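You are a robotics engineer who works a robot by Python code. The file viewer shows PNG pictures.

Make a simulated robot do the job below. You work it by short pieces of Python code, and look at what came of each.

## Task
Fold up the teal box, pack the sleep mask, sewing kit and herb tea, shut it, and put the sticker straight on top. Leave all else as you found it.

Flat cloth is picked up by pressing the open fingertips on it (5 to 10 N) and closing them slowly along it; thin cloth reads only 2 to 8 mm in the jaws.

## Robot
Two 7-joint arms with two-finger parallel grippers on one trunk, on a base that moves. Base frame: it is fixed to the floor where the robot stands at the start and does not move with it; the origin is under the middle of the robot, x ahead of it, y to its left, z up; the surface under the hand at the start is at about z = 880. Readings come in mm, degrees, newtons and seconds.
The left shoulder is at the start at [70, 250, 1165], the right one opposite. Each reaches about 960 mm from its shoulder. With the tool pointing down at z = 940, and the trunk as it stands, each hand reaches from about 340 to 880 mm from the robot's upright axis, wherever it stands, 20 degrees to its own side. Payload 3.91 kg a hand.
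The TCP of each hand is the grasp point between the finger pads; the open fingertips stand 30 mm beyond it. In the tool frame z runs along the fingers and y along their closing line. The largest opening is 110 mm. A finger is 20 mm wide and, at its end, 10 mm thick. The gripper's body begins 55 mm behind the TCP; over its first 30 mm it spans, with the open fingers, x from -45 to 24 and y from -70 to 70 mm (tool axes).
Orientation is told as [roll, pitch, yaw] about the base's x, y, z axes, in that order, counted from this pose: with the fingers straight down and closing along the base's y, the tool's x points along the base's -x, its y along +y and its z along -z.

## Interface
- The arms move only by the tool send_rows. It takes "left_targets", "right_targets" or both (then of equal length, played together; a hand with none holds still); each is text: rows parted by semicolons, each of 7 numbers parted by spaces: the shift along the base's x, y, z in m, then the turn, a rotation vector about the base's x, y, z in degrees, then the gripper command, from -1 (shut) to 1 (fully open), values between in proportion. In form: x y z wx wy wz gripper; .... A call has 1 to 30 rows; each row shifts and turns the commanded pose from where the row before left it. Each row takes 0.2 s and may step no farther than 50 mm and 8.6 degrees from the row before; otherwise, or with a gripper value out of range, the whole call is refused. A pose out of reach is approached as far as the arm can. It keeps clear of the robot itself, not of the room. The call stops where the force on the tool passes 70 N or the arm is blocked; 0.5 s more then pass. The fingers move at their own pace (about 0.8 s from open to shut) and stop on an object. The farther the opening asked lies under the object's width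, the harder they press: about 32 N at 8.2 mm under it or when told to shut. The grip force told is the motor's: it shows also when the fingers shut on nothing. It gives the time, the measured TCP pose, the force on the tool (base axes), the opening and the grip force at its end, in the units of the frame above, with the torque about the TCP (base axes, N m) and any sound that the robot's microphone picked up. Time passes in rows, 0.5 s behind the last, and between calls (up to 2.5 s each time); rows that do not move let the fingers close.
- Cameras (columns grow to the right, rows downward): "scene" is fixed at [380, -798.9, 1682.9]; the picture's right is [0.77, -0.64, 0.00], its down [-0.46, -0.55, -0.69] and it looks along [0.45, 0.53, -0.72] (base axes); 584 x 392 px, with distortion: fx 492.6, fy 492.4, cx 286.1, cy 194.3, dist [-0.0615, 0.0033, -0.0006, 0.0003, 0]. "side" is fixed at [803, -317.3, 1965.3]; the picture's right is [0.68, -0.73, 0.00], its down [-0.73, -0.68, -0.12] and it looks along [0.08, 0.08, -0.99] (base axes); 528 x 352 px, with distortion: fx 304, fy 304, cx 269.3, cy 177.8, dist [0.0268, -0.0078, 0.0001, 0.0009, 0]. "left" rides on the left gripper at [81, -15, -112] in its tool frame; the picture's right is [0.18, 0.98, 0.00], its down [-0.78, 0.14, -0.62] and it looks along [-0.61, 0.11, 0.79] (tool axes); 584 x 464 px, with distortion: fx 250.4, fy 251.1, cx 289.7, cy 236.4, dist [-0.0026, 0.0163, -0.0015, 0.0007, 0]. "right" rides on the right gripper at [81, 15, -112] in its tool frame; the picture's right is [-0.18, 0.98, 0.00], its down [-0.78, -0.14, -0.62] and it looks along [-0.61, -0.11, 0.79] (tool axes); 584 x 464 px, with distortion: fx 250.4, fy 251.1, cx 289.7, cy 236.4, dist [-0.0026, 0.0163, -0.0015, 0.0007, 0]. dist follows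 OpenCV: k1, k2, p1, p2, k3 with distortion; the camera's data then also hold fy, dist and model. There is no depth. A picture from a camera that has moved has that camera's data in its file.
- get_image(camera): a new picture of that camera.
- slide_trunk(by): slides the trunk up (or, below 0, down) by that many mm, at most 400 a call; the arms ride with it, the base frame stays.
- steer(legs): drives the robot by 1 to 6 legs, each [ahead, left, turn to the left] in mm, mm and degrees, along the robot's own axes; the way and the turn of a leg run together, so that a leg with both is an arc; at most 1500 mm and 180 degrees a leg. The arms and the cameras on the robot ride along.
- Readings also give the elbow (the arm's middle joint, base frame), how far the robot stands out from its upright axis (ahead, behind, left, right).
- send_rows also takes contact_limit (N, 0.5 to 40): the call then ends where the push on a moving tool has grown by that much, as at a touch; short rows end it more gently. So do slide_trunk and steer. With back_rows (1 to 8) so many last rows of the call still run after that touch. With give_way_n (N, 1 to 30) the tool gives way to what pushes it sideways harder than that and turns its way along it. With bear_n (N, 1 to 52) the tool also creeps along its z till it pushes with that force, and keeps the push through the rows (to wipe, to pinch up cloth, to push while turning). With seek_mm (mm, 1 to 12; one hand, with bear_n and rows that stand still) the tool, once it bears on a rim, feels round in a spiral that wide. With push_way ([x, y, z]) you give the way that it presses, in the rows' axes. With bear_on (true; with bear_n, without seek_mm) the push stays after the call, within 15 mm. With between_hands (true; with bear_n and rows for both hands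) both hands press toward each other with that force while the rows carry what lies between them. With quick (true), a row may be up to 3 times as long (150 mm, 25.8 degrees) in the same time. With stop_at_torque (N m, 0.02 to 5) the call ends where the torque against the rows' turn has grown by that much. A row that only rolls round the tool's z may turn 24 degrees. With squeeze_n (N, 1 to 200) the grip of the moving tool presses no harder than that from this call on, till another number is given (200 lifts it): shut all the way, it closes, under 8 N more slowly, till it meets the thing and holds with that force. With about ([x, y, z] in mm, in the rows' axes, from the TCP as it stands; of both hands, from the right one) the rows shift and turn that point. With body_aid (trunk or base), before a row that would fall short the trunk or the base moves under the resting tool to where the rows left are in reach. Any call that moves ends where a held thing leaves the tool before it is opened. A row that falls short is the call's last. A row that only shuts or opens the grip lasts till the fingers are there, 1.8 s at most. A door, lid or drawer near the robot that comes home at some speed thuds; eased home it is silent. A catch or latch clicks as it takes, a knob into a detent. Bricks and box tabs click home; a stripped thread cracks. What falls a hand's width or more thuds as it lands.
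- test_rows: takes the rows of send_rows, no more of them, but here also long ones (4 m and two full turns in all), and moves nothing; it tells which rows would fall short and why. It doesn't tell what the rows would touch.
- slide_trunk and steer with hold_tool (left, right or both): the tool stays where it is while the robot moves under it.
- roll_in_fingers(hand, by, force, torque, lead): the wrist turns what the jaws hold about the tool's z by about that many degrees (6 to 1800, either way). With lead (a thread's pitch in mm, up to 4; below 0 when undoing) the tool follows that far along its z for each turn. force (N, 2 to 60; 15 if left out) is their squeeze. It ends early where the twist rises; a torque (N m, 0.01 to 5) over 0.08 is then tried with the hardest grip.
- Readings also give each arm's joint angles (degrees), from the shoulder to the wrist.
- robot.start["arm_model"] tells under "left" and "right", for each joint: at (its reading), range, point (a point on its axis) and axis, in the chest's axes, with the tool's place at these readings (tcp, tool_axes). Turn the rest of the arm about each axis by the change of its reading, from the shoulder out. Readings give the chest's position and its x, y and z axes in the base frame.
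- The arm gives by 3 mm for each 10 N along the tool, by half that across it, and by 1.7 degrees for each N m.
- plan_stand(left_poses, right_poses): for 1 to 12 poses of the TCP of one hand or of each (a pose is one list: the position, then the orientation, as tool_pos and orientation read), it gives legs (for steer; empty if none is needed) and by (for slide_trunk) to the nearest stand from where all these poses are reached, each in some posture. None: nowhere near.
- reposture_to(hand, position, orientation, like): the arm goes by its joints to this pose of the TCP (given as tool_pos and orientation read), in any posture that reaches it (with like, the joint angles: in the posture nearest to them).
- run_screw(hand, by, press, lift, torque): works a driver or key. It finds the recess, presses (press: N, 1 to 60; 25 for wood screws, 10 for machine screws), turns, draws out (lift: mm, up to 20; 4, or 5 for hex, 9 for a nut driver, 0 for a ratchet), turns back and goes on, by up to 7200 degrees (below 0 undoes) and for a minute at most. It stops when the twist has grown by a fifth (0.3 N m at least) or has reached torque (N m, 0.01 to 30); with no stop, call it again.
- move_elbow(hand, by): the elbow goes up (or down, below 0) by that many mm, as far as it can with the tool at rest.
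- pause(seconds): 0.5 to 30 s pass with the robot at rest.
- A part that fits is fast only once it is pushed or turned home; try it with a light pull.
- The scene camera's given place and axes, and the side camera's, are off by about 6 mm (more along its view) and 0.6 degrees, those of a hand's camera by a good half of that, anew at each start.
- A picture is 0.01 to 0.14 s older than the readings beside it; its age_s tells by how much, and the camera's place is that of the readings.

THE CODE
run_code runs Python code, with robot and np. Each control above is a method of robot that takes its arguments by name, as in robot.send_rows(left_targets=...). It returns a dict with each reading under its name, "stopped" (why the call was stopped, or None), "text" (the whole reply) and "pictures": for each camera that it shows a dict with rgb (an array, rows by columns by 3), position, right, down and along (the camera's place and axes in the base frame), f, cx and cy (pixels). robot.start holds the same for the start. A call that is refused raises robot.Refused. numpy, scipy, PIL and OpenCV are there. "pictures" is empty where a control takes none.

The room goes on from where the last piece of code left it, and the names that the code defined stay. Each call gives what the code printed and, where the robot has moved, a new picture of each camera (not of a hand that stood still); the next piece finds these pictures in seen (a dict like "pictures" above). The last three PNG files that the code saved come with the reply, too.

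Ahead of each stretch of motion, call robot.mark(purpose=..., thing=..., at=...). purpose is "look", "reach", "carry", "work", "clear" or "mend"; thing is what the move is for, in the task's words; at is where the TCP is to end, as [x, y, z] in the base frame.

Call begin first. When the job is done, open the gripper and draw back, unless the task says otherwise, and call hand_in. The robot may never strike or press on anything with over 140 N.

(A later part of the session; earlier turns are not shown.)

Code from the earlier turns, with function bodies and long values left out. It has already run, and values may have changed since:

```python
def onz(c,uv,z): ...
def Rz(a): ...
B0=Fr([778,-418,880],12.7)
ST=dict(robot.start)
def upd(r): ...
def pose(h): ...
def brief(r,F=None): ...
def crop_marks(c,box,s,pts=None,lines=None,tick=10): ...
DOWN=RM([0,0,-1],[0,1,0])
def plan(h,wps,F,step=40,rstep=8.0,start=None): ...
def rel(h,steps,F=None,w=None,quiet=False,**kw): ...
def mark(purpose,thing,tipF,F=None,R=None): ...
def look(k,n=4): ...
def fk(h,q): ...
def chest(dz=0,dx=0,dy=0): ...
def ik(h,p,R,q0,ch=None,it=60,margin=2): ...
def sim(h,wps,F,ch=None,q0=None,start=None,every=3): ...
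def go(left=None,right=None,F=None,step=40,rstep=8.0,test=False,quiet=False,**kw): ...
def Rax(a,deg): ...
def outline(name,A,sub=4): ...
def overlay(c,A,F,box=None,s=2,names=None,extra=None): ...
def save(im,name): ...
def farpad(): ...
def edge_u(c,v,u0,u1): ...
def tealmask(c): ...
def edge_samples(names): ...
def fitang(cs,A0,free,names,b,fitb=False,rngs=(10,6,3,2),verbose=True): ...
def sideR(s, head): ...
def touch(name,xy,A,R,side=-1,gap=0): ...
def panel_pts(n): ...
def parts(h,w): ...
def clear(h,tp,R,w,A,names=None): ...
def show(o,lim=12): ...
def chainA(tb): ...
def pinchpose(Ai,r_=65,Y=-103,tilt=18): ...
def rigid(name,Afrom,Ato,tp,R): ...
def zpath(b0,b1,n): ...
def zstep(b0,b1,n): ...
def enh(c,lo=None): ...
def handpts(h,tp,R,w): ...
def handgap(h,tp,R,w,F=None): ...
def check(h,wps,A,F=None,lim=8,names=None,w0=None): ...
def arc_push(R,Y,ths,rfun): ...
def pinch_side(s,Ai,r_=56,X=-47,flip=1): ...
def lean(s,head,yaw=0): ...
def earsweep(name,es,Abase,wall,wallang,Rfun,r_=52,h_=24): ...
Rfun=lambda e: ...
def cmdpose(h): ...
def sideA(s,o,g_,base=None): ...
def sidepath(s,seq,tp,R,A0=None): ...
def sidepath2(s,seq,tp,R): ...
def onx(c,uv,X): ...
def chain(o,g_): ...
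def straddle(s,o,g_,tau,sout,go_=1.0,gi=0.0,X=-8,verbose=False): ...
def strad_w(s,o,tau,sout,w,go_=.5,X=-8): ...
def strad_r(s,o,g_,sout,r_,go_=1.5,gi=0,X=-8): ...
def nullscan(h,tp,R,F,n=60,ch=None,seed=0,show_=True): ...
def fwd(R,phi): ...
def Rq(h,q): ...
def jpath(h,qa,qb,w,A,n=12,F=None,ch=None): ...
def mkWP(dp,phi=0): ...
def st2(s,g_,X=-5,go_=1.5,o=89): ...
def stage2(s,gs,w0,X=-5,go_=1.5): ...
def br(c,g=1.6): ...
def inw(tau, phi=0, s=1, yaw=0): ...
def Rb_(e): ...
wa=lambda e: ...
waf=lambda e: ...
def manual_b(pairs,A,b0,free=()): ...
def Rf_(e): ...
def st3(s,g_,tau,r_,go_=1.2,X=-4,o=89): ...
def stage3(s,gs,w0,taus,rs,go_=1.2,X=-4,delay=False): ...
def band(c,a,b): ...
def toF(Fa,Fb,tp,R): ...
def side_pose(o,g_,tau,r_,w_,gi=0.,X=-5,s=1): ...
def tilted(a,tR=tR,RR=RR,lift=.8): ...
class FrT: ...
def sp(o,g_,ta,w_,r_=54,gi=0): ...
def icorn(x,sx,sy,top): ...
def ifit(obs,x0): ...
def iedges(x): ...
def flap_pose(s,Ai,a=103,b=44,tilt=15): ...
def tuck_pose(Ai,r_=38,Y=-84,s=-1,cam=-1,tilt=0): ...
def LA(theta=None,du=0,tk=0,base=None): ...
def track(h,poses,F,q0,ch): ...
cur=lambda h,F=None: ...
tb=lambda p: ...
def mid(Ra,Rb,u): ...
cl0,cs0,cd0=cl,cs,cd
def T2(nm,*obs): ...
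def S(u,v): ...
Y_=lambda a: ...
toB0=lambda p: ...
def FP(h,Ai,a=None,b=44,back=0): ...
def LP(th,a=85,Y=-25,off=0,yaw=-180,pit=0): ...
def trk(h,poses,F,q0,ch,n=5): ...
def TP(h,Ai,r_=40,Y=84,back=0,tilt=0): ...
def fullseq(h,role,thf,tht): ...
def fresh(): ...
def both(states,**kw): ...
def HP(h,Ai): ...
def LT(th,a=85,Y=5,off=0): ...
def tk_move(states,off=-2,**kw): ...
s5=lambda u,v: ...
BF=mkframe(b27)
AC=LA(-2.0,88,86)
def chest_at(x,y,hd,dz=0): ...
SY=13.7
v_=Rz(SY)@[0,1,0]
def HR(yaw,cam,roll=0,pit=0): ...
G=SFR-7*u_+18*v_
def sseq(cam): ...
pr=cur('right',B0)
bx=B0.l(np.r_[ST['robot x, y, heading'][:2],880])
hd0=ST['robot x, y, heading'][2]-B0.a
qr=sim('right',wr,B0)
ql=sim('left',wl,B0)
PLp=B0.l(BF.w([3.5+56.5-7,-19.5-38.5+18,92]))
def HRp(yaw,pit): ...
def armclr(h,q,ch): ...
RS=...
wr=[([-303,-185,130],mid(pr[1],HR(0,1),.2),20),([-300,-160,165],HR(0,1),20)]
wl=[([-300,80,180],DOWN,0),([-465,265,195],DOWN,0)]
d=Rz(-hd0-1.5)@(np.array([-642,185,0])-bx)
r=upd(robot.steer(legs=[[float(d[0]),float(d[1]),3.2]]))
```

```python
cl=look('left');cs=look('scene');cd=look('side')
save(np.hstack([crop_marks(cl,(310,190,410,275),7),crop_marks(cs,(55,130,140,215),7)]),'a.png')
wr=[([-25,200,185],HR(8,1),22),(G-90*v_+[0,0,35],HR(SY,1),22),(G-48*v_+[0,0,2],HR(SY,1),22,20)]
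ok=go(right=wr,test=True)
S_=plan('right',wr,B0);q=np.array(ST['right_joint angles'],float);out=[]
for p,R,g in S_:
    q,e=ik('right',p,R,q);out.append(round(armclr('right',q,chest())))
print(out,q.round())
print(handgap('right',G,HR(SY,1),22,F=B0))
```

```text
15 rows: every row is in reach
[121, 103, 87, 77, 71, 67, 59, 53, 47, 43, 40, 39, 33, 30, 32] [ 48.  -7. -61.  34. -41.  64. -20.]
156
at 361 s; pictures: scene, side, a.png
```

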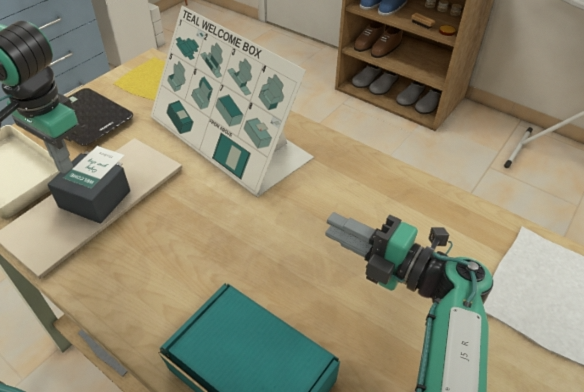

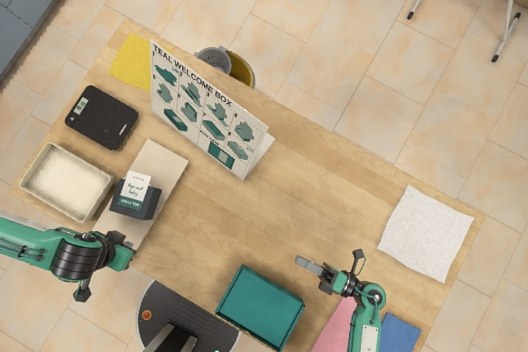

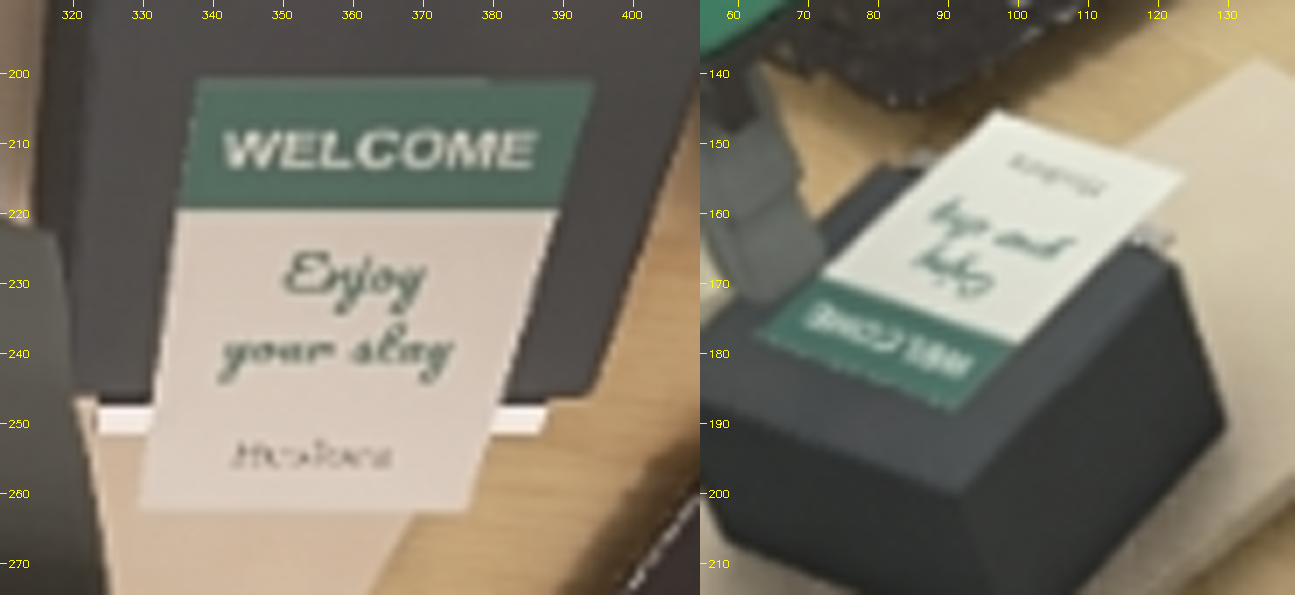

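```python
SC=np.array([T2('FR',(cl,(329.3,262.3)),(cs,(124,154.7)),(cl0,(312.7,191.3))),T2('FL',(cl,(376.3,262.6)),(cs,(97,145)),(cl0,(309.5,249))),T2('NR',(cl,(337.7,200.5)),(cs,(92,188)),(cl0,(427.5,191.5))),T2('NL',(cl,(394.7,201.3)),(cs,(62.5,177.5)),(cl0,(406.5,250)))])
print('bar',B0.l(onz(cl,[(323.5,251.5),(387,251.7)],880+88)).round(1))
r=go(right=wr[:2])
print('clr',armclr('right',np.array(ST['right_joint angles']),chest()))
```

```text
FR [-42.5 487.2  86.6] [0.6 0.5 0.2]
FL [-60.7 560.2  88.2] [1.4 1.7 0.4]
NR [-152.9  458.9   87.2] [1.7 2.1 0.7]
NL [-171.9  532.5   89.1] [1.  1.  0.2]
bar [[-64.2 469.6  88. ]
 [-88.  565.7  88. ]]
t 364.3 stopped: None
  left tip [-217.1  378.6  239.2] z-axis [ 0. -0. -1.] y-axis [-0.06  1.   -0.  ] F [ 0.3 -0.6  0.6] w 0.1 gf 25.2 q [82, 48, -84, 129, 86, -93, 82] elb [-316.  734.  439.]
  right tip [-32.2 416.4 123.9] z-axis [-0.24  0.97 -0.  ] y-axis [ 0. -0. -1.] F [ 0.2 -0.3 -0.8] w 21.8 gf 0.1 q [48, 1, -60, 48, -43, 61, -13] elb [-259.  -36.  214.]
  | right joints allow a turn about the tool's z of: [200.0, -160.0]
  | robot x, y, heading: [112.8, -377.7, 15.4]
  | stops so far: 3, the hardest at 73 N
clr 38.71235973254949
at 364 s; pictures: scene, right, side
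```

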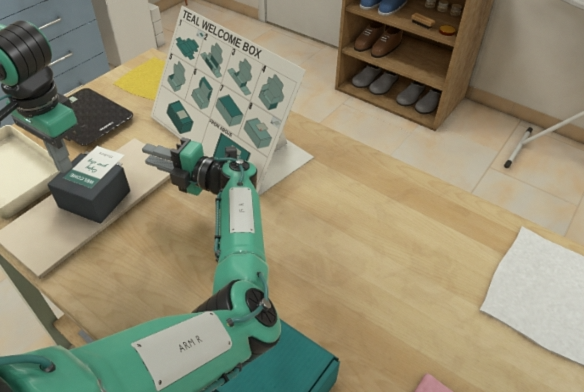

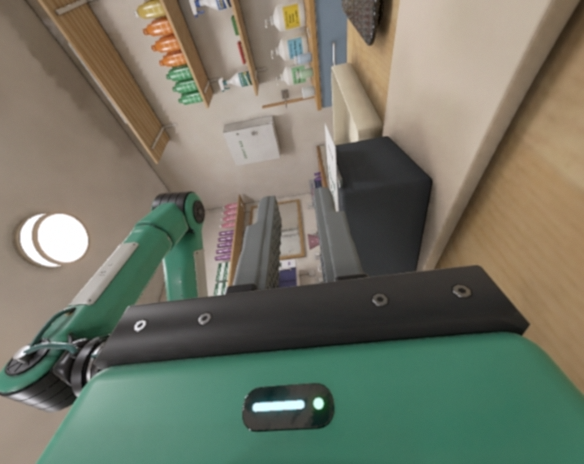

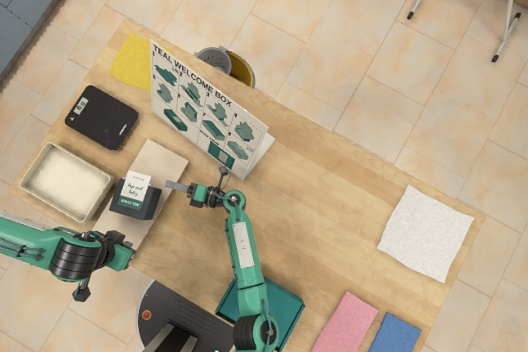

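```python
SY=14.1;u_=Rz(SY)@[1,0,0];v_=Rz(SY)@[0,1,0];SFR=np.array([-42.4,486.5,87.5]);G=SFR-7*u_+18*v_
r=go(right=[(G-60*v_+[0,0,12],HR(SY,1),22,20),(G-34*v_,HR(SY,1),22,15)])
print((G-34*v_).round(1),'clr',armclr('right',np.array(ST['right_joint angles']),chest()))
cr=look('right');cl=look('left');cs=look('scene')
SCz=SC.copy();SCz[:,2]=87.5
save(crop_marks(cr,(230,100,380,300),5,lines=[B0.w(SCz[[0,1,3,2,0]])]),'a.png');save(np.hstack([crop_marks(cl,(290,190,410,290),6),crop_marks(cs,(70,120,170,220),6)]),'b.png')
```

```text
t 366.1 stopped: None
  left tip [-217.   378.9  239.2] z-axis [ 0. -0. -1.] y-axis [-0.06  1.   -0.  ] F [-0.2 -0.3  0.1] w 0.1 gf 24.9 q [82, 48, -84, 129, 86, -93, 82] elb [-317.  734.  440.]
  right tip [-45.3 465.6  88.6] z-axis [-0.24  0.97  0.  ] y-axis [-0.  0. -1.] F [-0.4 -0.2  0.6] w 21.8 gf 0.0 q [48, -9, -60, 33, -42, 64, -20] elb [-265.   31.  218.]
  | right joints allow a turn about the tool's z of: [200.0, -150.0]
  | robot x, y, heading: [112.8, -377.7, 15.4]
  | stops so far: 3, the hardest at 73 N
[-45.3 469.3  87.5] clr 38.772823485923055
at 366 s; pictures: scene, right, side, a.png, b.png
```

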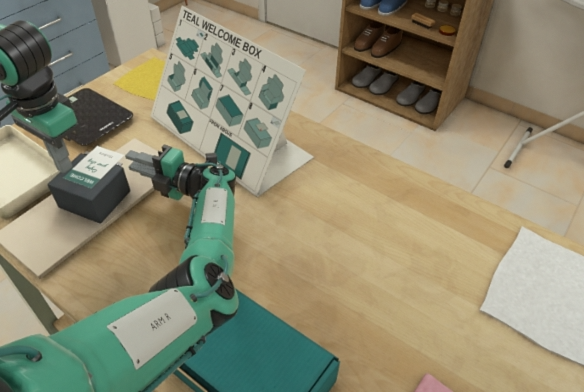

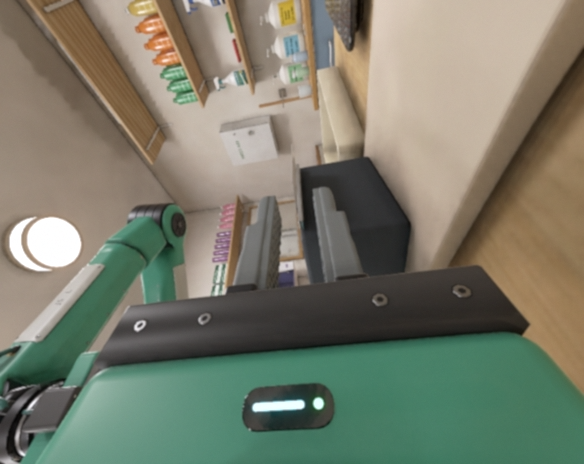

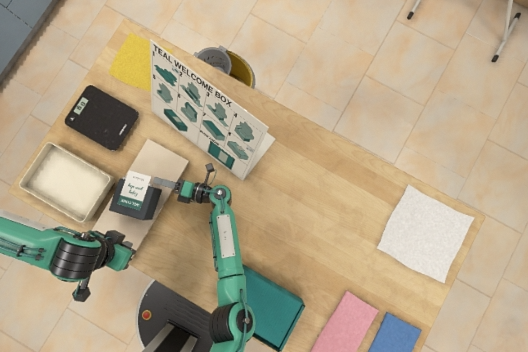

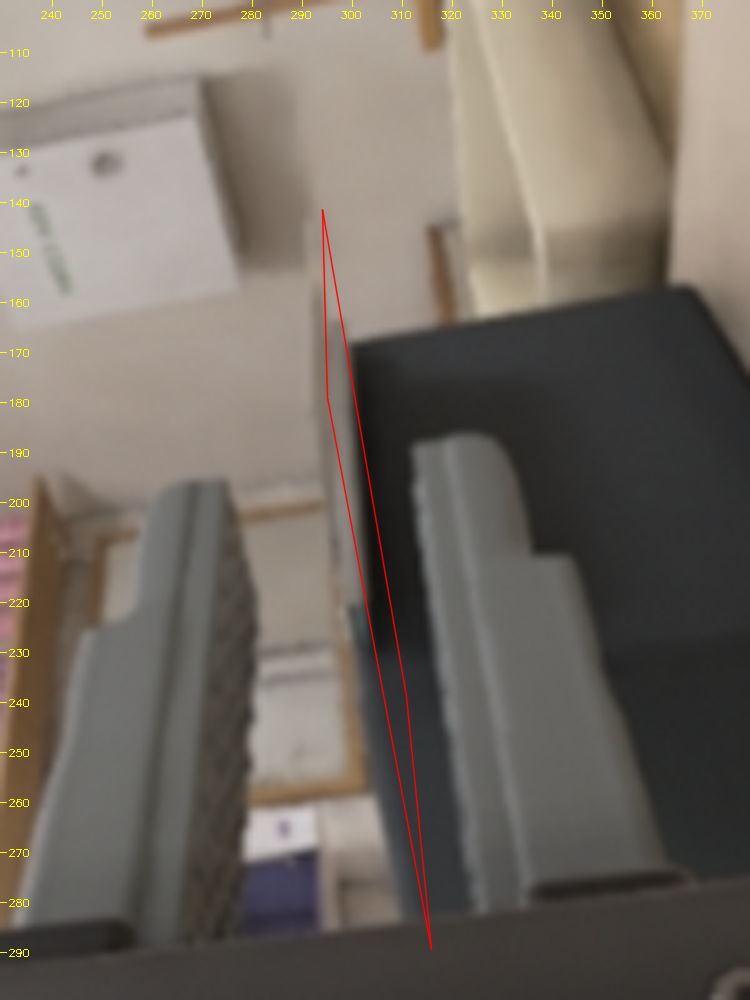

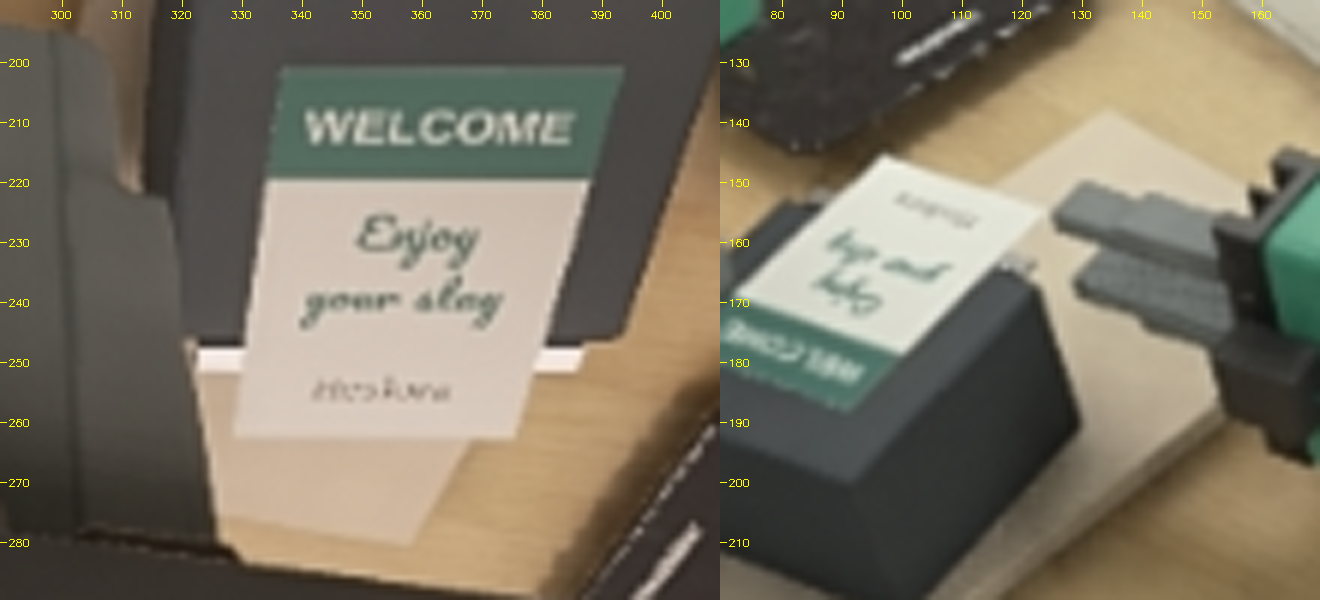

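```python
G[2]=88.8
r=go(right=[(G,HR(SY,1),22,8)],contact_limit=3);print(G.round(1))
cr=look('right');cl=look('left');cs=look('scene');cd=look('side')
save(np.hstack([crop_marks(cl,(290,190,410,290),6),crop_marks(cs,(70,120,170,220),6)]),'b.png');save(crop_marks(cd,(110,160,190,220),10),'a.png')
```

```text
t 368.1 stopped: None
  left tip [-217.   378.8  239.2] z-axis [ 0. -0. -1.] y-axis [-0.06  1.   -0.  ] F [ 0.5 -0.   0.2] w 0.1 gf 24.5 q [82, 48, -84, 129, 86, -93, 82] elb [-317.  734.  440.]
  right tip [-53.6 502.2  88. ] z-axis [-0.24  0.97  0.  ] y-axis [-0.  0. -1.] F [-0.3 -0.3  1.1] w 21.8 gf 0.0 q [49, -14, -60, 26, -42, 64, -23] elb [-268.   70.  231.]
  | right joints allow a turn about the tool's z of: [200.0, -150.0]
  | robot x, y, heading: [112.8, -377.7, 15.4]
  | stops so far: 3, the hardest at 73 N
[-53.6 502.3  88.8]
at 368 s; pictures: scene, right, side, b.png, a.png
```

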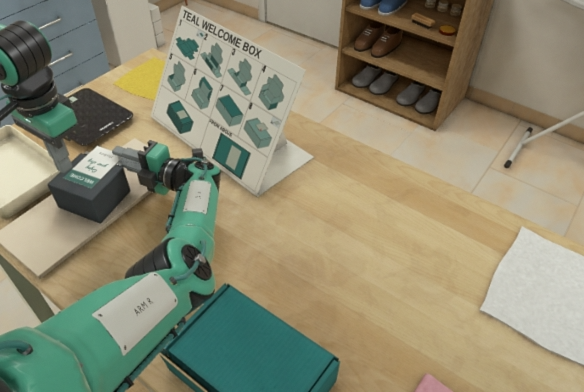

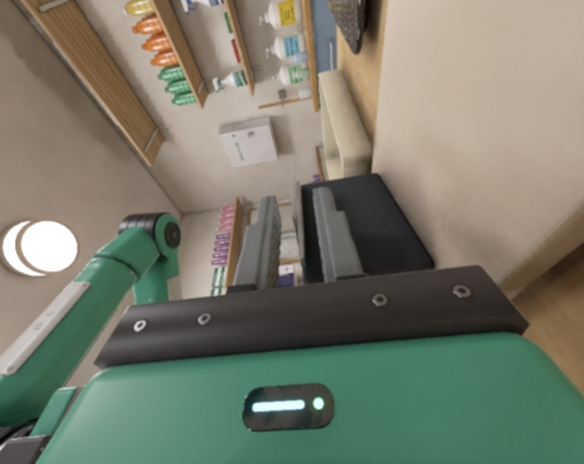

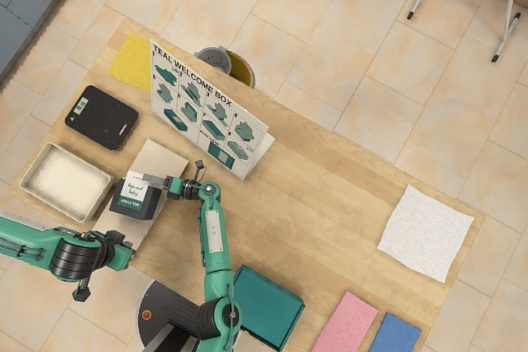

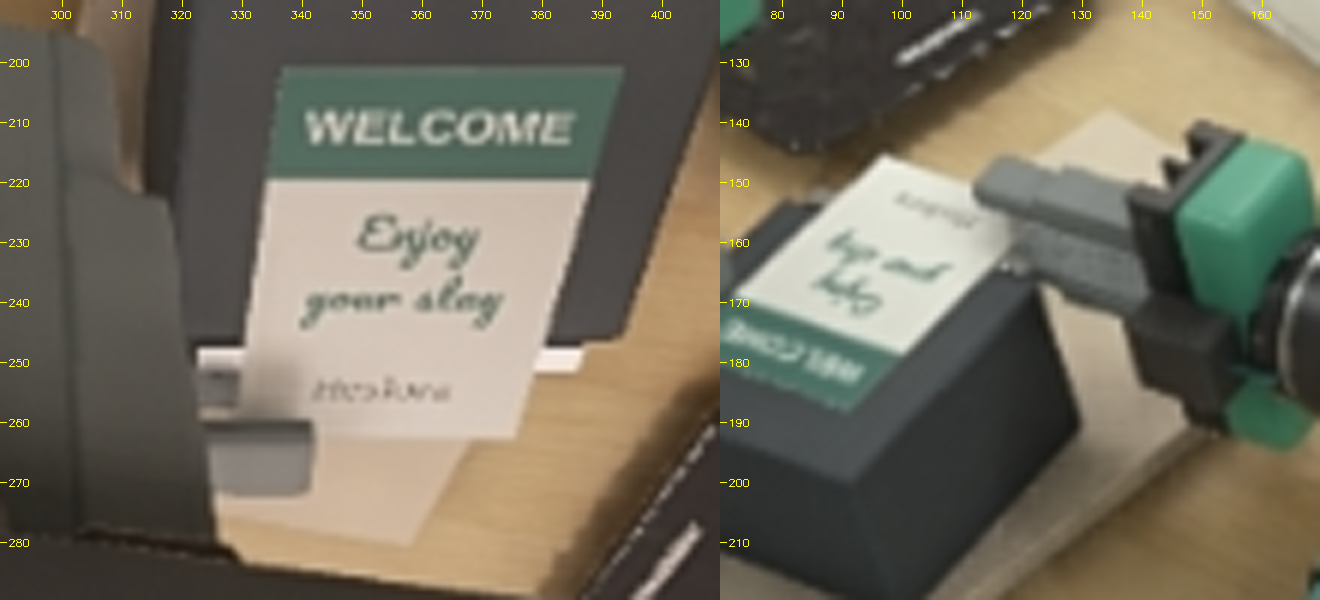

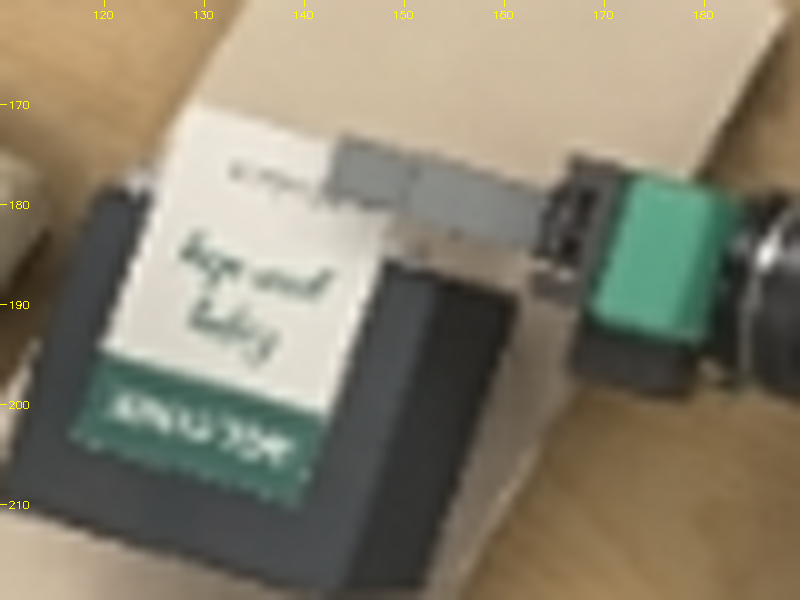

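```python
r=rel('right',[(0,0,0)],w=0)
pg,Rg=cur('right',B0)
SLOC=(np.c_[SC[:,:2],np.full(4,pg[2])]-pg)@Rg;print(SLOC.round(1))
mark('work','sticker',pg+[0,0,20],B0,Rg)
piv=pg-106*u_
def peel(a,lift=0,fw=0):
    Q=Rax(v_,-a);return (piv+Q@(pg-piv)+[0,0,lift]+fw*u_,Q@Rg,None,4)
r=go(right=[peel(2),peel(4),peel(6,1,1),peel(8,3,2)],contact_limit=10);print(r['right_moment'])
cl=look('left');cs=look('scene');cr=look('right')
save(np.hstack([crop_marks(cl,(290,190,410,290),6),crop_marks(cs,(50,120,170,220),6)]),'b.png');save(crop_marks(cr,(230,100,380,300),5),'a.png')
```

```text
t 368.7 stopped: None
  left tip [-217.2  378.7  239.3] z-axis [ 0. -0. -1.] y-axis [-0.06  1.   -0.  ] F [0.2 0.4 0.6] w 0.1 gf 25.3 q [82, 48, -84, 129, 86, -93, 82] elb [-317.  734.  440.]
  right tip [-52.1 502.1  90.2] z-axis [-0.25  0.97  0.01] y-axis [-0.01  0.   -1.  ] F [ 0.1 -0.5  4.2] w 0.0 gf 31.7 q [49, -14, -60, 26, -42, 64, -22] elb [-269.   67.  236.]
  | right joints allow a turn about the tool's z of: [200.0, -150.0]
  | robot x, y, heading: [112.8, -377.7, 15.4]
  | stops so far: 3, the hardest at 73 N
[[ 5.600e+00 -1.000e-01 -1.680e+01]
 [ 5.900e+00  3.000e-01  5.850e+01]
 [-1.083e+02  7.000e-01 -1.710e+01]
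 [-1.087e+02  1.100e+00  5.890e+01]]
t 370.5 stopped: None
  left tip [-217.   378.8  239.2] z-axis [ 0. -0. -1.] y-axis [-0.06  1.   -0.  ] F [-0.  -0.1 -0.5] w 0.1 gf 25.2 q [82, 48, -84, 129, 86, -93, 82] elb [-317.  734.  440.]
  right tip [-51.8 503.9 107.4] z-axis [-0.24  0.97 -0.  ] y-axis [ 0.13  0.03 -0.99] F [ 0.2 -1.4 -0.2] w 0.0 gf 32.0 q [49, -12, -60, 32, -44, 62, -26] elb [-263.   53.  230.]
  | right joints allow a turn about the tool's z of: [210.0, -140.0]
  | robot x, y, heading: [112.8, -377.7, 15.4]
  | stops so far: 3, the hardest at 73 N
[0.01, -0.02, -0.01]
at 371 s; pictures: scene, right, side, b.png, a.png
```

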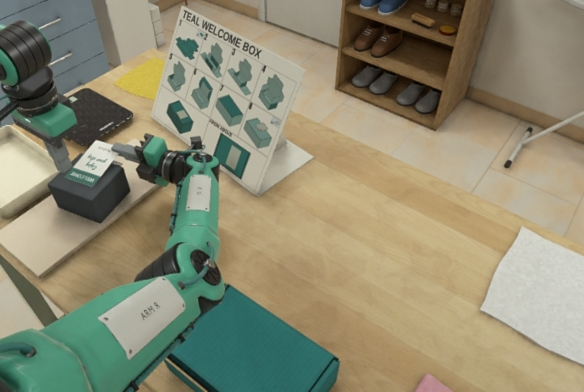

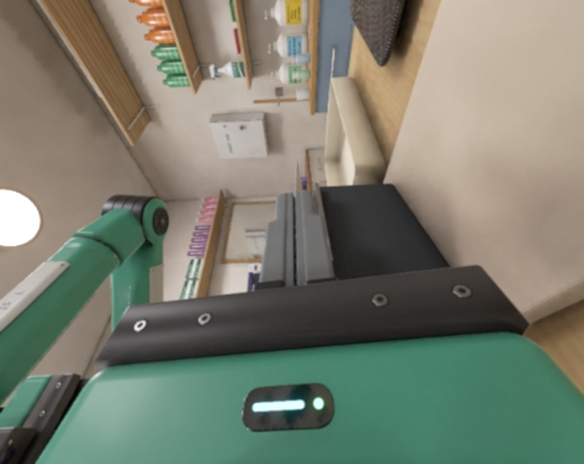

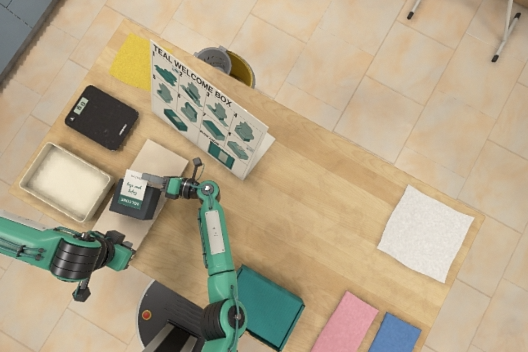

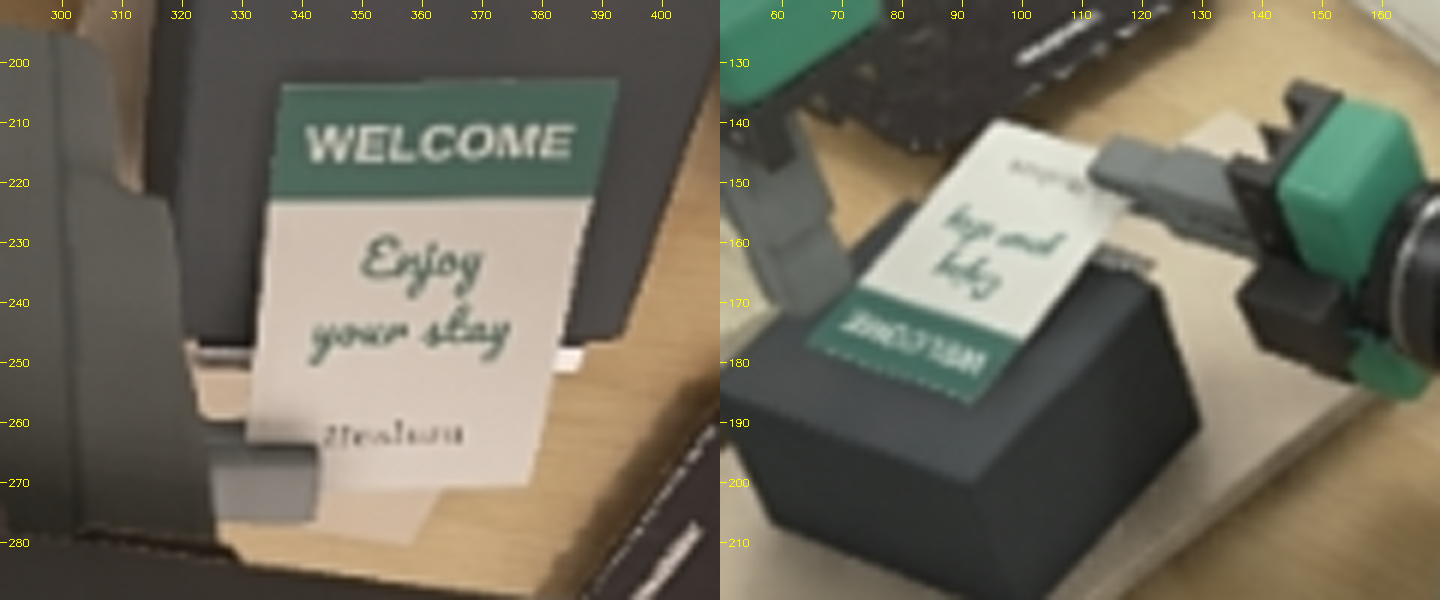

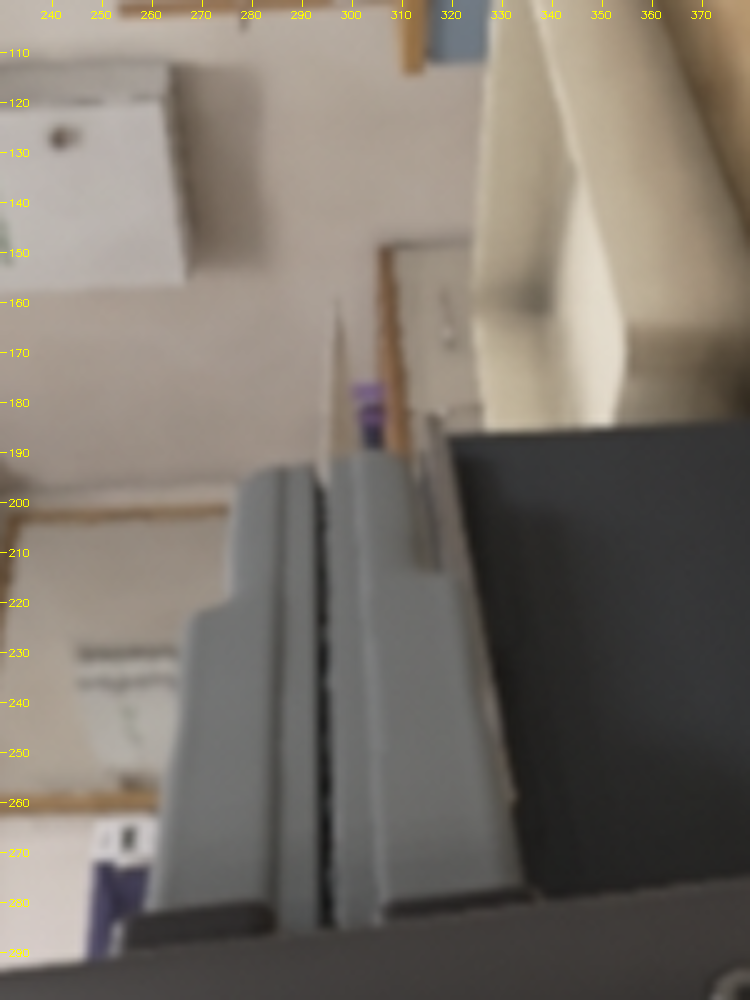

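```python
mark('carry','sticker',PLp,B0,HRp(0,10))
r=go(right=[(pg+[3,-2,30],Rax(v_,-5)@Rg,None,8),(pg+[6,-12,52],Rg,None,14)])
cl=look('left');cs=look('scene');cr=look('right');cd=look('side')
def stk(F=None):
    p,R=pose('right');return SLOC@R.T+p+30*R[:,2]
Ls=[stk()[[0,1,3,2,0]]]
save(np.hstack([crop_marks(cl,(300,200,420,320),6,lines=Ls),crop_marks(cs,(45,100,150,220),6,lines=Ls)]),'b.png');save(crop_marks(cr,(230,100,380,300),5,lines=Ls),'a.png')
```

```text
t 371.8 stopped: None
  left tip [-216.9  378.8  239.2] z-axis [ 0. -0. -1.] y-axis [-0.06  1.   -0.  ] F [-1.2  0.1 -0.7] w 0.1 gf 24.3 q [82, 48, -84, 129, 86, -93, 82] elb [-320.  734.  439.]
  right tip [-46.8 489.3 141.8] z-axis [-0.24  0.97  0.01] y-axis [-0.01  0.   -1.  ] F [-0.7 -1.  -0.5] w 0.0 gf 32.0 q [50, -7, -61, 42, -43, 58, -13] elb [-253.   21.  226.]
  | right joints allow a turn about the tool's z of: [200.0, -160.0]
  | robot x, y, heading: [112.8, -377.7, 15.4]
  | stops so far: 3, the hardest at 73 N
at 372 s; pictures: scene, right, side, b.png, a.png
```

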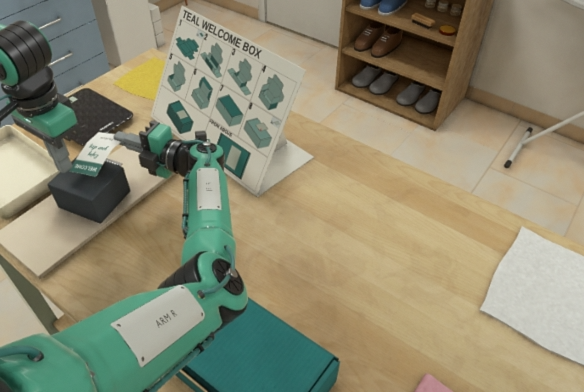

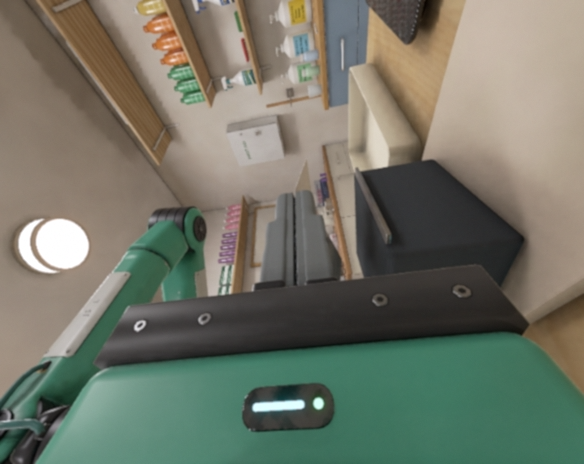

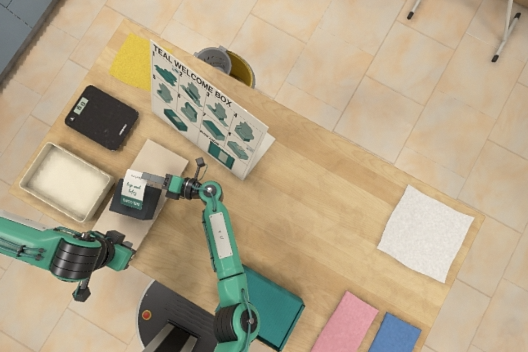

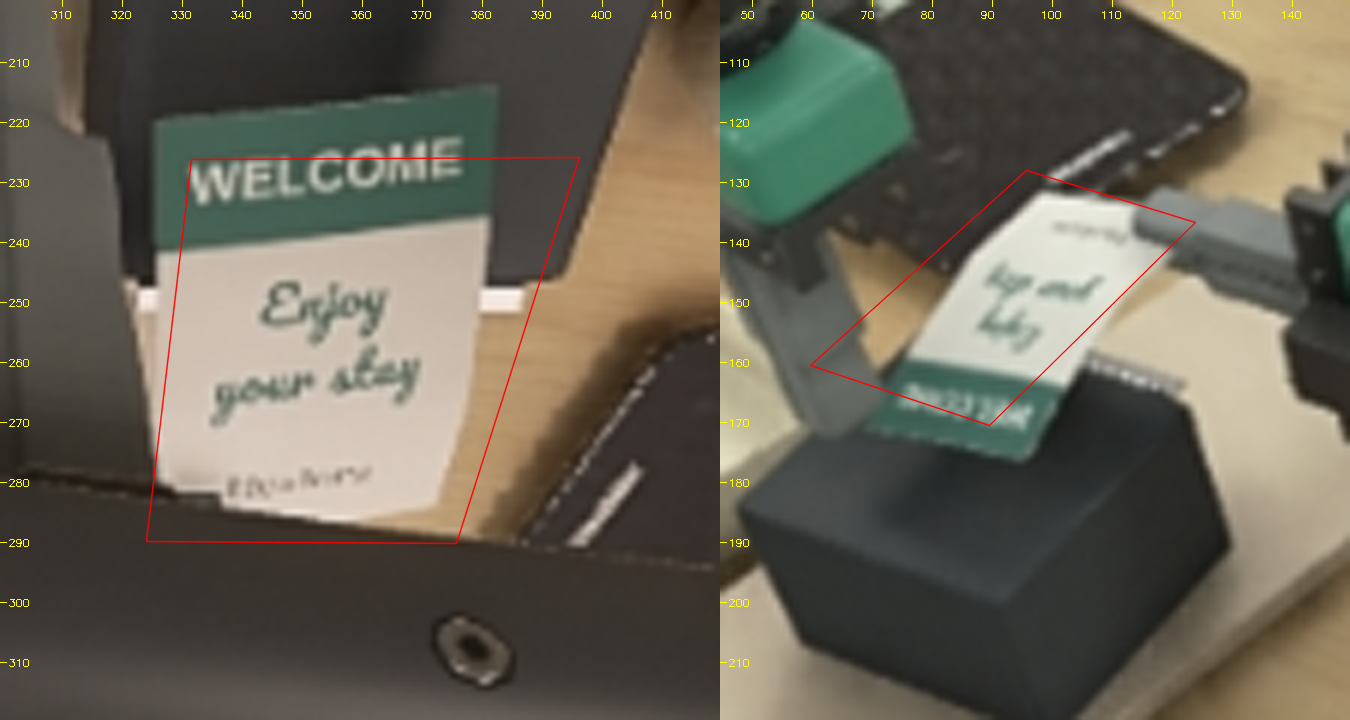

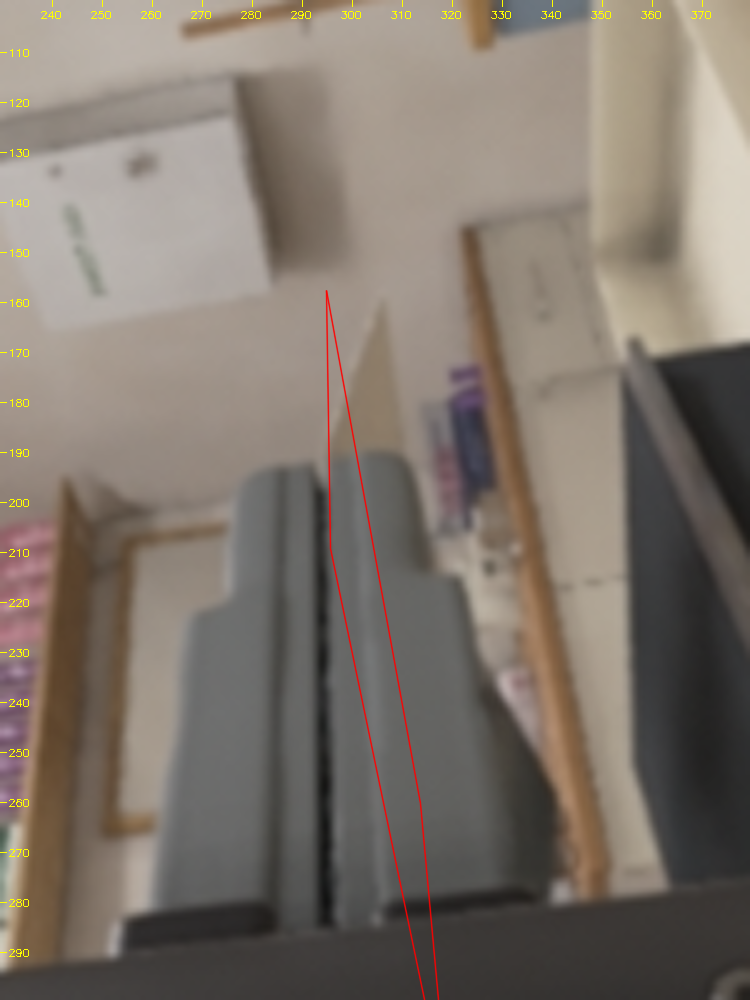

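```python
save(crop_marks(cd,(110,160,170,220),12),'a.png')
K={}
K['NR']=T2('NR',(cl,(325.3,219.5)),(cs,(96.5,176.3)))
K['NL']=T2('NL',(cl,(382.5,213.7)),(cs,(68.5,171.5)))
K['GR']=T2('GR',(cl,(325.7,241.7)),(cs,(102.3,163.5)))
K['GL']=T2('GL',(cl,(381,235.5)),(cs,(75.7,159.5)))
K['FL']=T2('FL',(cl,(372.3,284)),(cs,(97.8,131.7)),(cr,(306,159)))
K['KL']=T2('KL',(cl,(377.5,268)),(cs,(86.3,142.3)))
p,R=cur('right',B0)
for k,v in K.items(): print(k,((v-p)@R).round(1))
```

```text
NR [-140.2  443.6  120. ] [1. 1.]
NL [-160.4  516.   108. ] [0.2 0.2]
GR [-115.3  451.5  132.4] [1.1 1.1]
GL [-132.6  525.3  116.4] [0.3 0.3]
FL [-56.  544.  132.7] [1.  0.8 0.4]
KL [-92.2 534.6 133.8] [1.3 1.3]
NR [-101.6   22.2  -21.7]
NL [-103.5   34.6   53.4]
GR [-75.6   9.6 -20.1]
GL [-74.3  26.1  55.7]
FL [ 4.4  9.3 55.2]
KL [-32.9   8.4  54.9]
at 372 s; pictures: a.png
```

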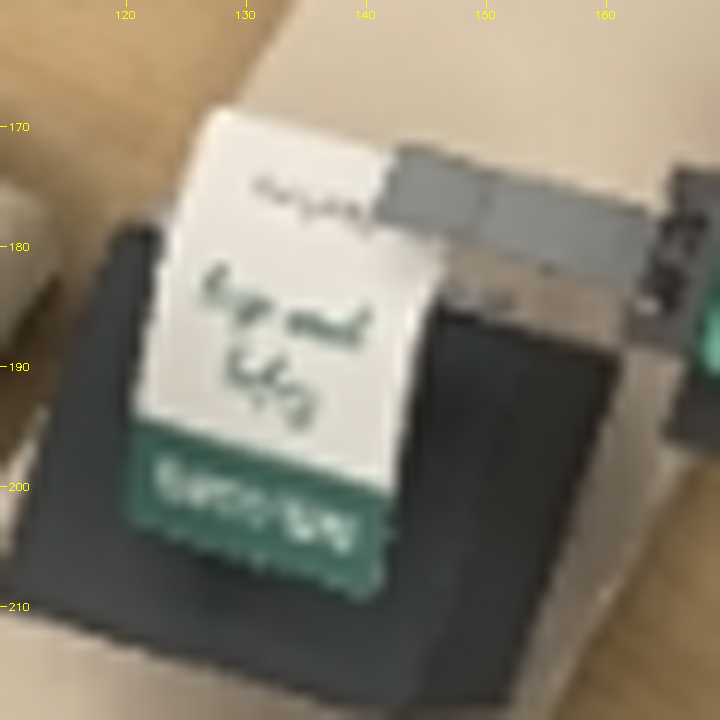

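```python
TX,TY=3.5,-19.5
def HB(pit=3,yaw=0,roll=0):
    R=HR(yaw,1,roll);return Rax(R[:,0],-pit)@R
P1=np.array([TX-57+102.5,TY-38+17+3,135.])
toR=lambda R:B0.R.T@BF.R@R
wr=[([-45,440,160],HR(12,1),None,28),([-55,200,168],HR(6,1),None,34),([-120,10,168],toR(HB(2)),None,34),(toB0(P1+[8,-2,26]),toR(HB()),None,26),(toB0(P1),toR(HB()),None,13)]
pl,Rl=cur('left',B0)
wl=[(pl,Rl,None)]*11+[([-245,200,215],mid(Rl,toR(DOWN),.6),None,36),(toB0([-40,20,170]),toR(DOWN),None,36),(toB0([-38,-16,150]),toR(DOWN),None,20)]
SR,SL=plan('right',wr,B0),plan('left',wl,B0);n=max(len(SR),len(SL));print(len(SR),len(SL))
qr=np.array(ST['right_joint angles'],float);ql=np.array(ST['left_joint angles'],float);c,C=chest();out=[]
for i in range(n):
    pr_,Rr_,_=SR[min(i,len(SR)-1)];pl_,Rl_,_=SL[min(i,len(SL)-1)]
    qr,e1=ik('right',pr_,Rr_,qr);ql,e2=ik('left',pl_,Rl_,ql)
    def arm(h,q,p): 
        P=np.array([C@x+c for x in fk(h,q)[2]]);return np.concatenate([np.linspace(P[1],P[3],8),np.linspace(P[3],P[5],8),np.linspace(P[5],p,8)])
    a,b=arm('right',qr,pr_),arm('left',ql,pl_)
    out.append((i,round(np.linalg.norm(a[:,None]-b[None],axis=2).min()),round(armclr('right',qr,(c,C))),round(e1),round(e2)))
print(out,qr.round(),ql.round())
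print(go(left=wl,right=wr,test=True))
```

```text
23 27
[(0, 221, 55, 0, 0), (1, 211, 53, 0, 0), (2, 207, 50, 0, 0), (3, 207, 48, 0, 0), (4, 211, 46, 0, 0), (5, 220, 45, 0, 0), (6, 232, 46, 0, 0), (7, 247, 45, 0, 0), (8, 265, 46, 0, 0), (9, 285, 48, 0, 0), (10, 303, 47, 0, 0), (11, 300, 47, 0, 0), (12, 297, 47, 0, 0), (13, 294, 48, 0, 0), (14, 291, 51, 0, 0), (15, 289, 60, 0, 0), (16, 276, 69, 0, 0), (17, 262, 82, 0, 0), (18, 248, 97, 0, 0), (19, 235, 113, 0, 0), (20, 208, 108, 0, 0), (21, 184, 103, 0, 0), (22, 161, 98, 0, 0), (23, 140, 98, 0, 0), (24, 129, 98, 0, 0), (25, 119, 98, 0, 0), (26, 110, 98, 0, 0)] [ 10.  65. -39.  94. -22.  67. -24.] [ 75. -18. -94.  85.  76. -90. 101.]
27 rows: every row is in reach
True
at 372 s; pictures: scene, side
```

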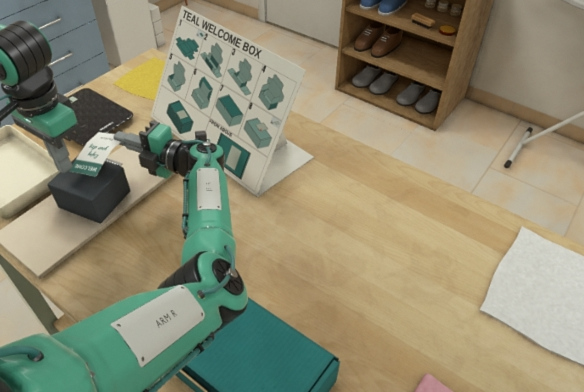

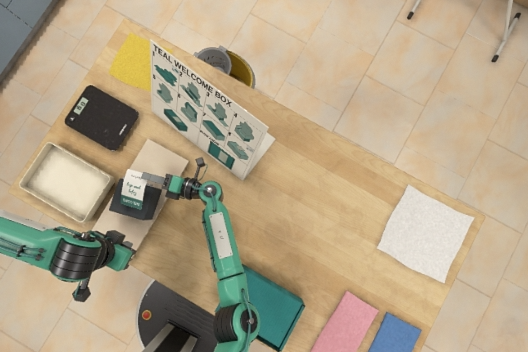

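```python
r=go(left=wl,right=wr,F=B0,quiet=True);brief(r,BF)
cl=look('left');cs=look('scene');cr=look('right');cd=look('side')
def zl(X): return 81.0-(79-X)*np.tan(np.radians(2.0))
TG=[BF.w([[TX+a*57,TY+b*38,zl(TX+a*57)] for a,b in[(1,1),(1,-1),(-1,-1),(-1,1),(1,1)]])]
LB=lambda:[BF.w(outline(n,AC)) for n in('lid','stL','stR')]
save(crop_marks(cl,(80,0,480,300),3,lines=TG+LB(),tick=20),'a.png');save(crop_marks(cs,(150,250,400,392),5,lines=TG,tick=10),'b.png');save(crop_marks(cr,(230,80,480,330),4,lines=TG),'c.png')
```

```text
t 378.4 stopped: None
  left tip [-36.8 -16.6 150.6] z-axis [-0.  0. -1.] y-axis [-0.  1.  0.] F [0.3 0.7 0.2] w 0.1 gf 25.2 q [76, -17, -94, 87, 76, -90, 102] elb [ 13. 349. 378.]
  right tip [ 48.6 -39.1 134.3] z-axis [ 0.    1.   -0.05] y-axis [-0.   -0.05 -1.  ] F [0.1 0.7 0.3] w 0.0 gf 31.7 q [10, 66, -39, 96, -22, 65, -24] elb [-266. -387.  304.]
  | left joints allow a turn about the tool's z of: [270.0, -70.0]
  | right joints allow a turn about the tool's z of: [210.0, -180.0]
  | robot x, y, heading: [112.8, -377.7, 15.4]
  | stops so far: 3, the hardest at 73 N
at 378 s; pictures: scene, right, left, side, a.png, b.png, c.png
```

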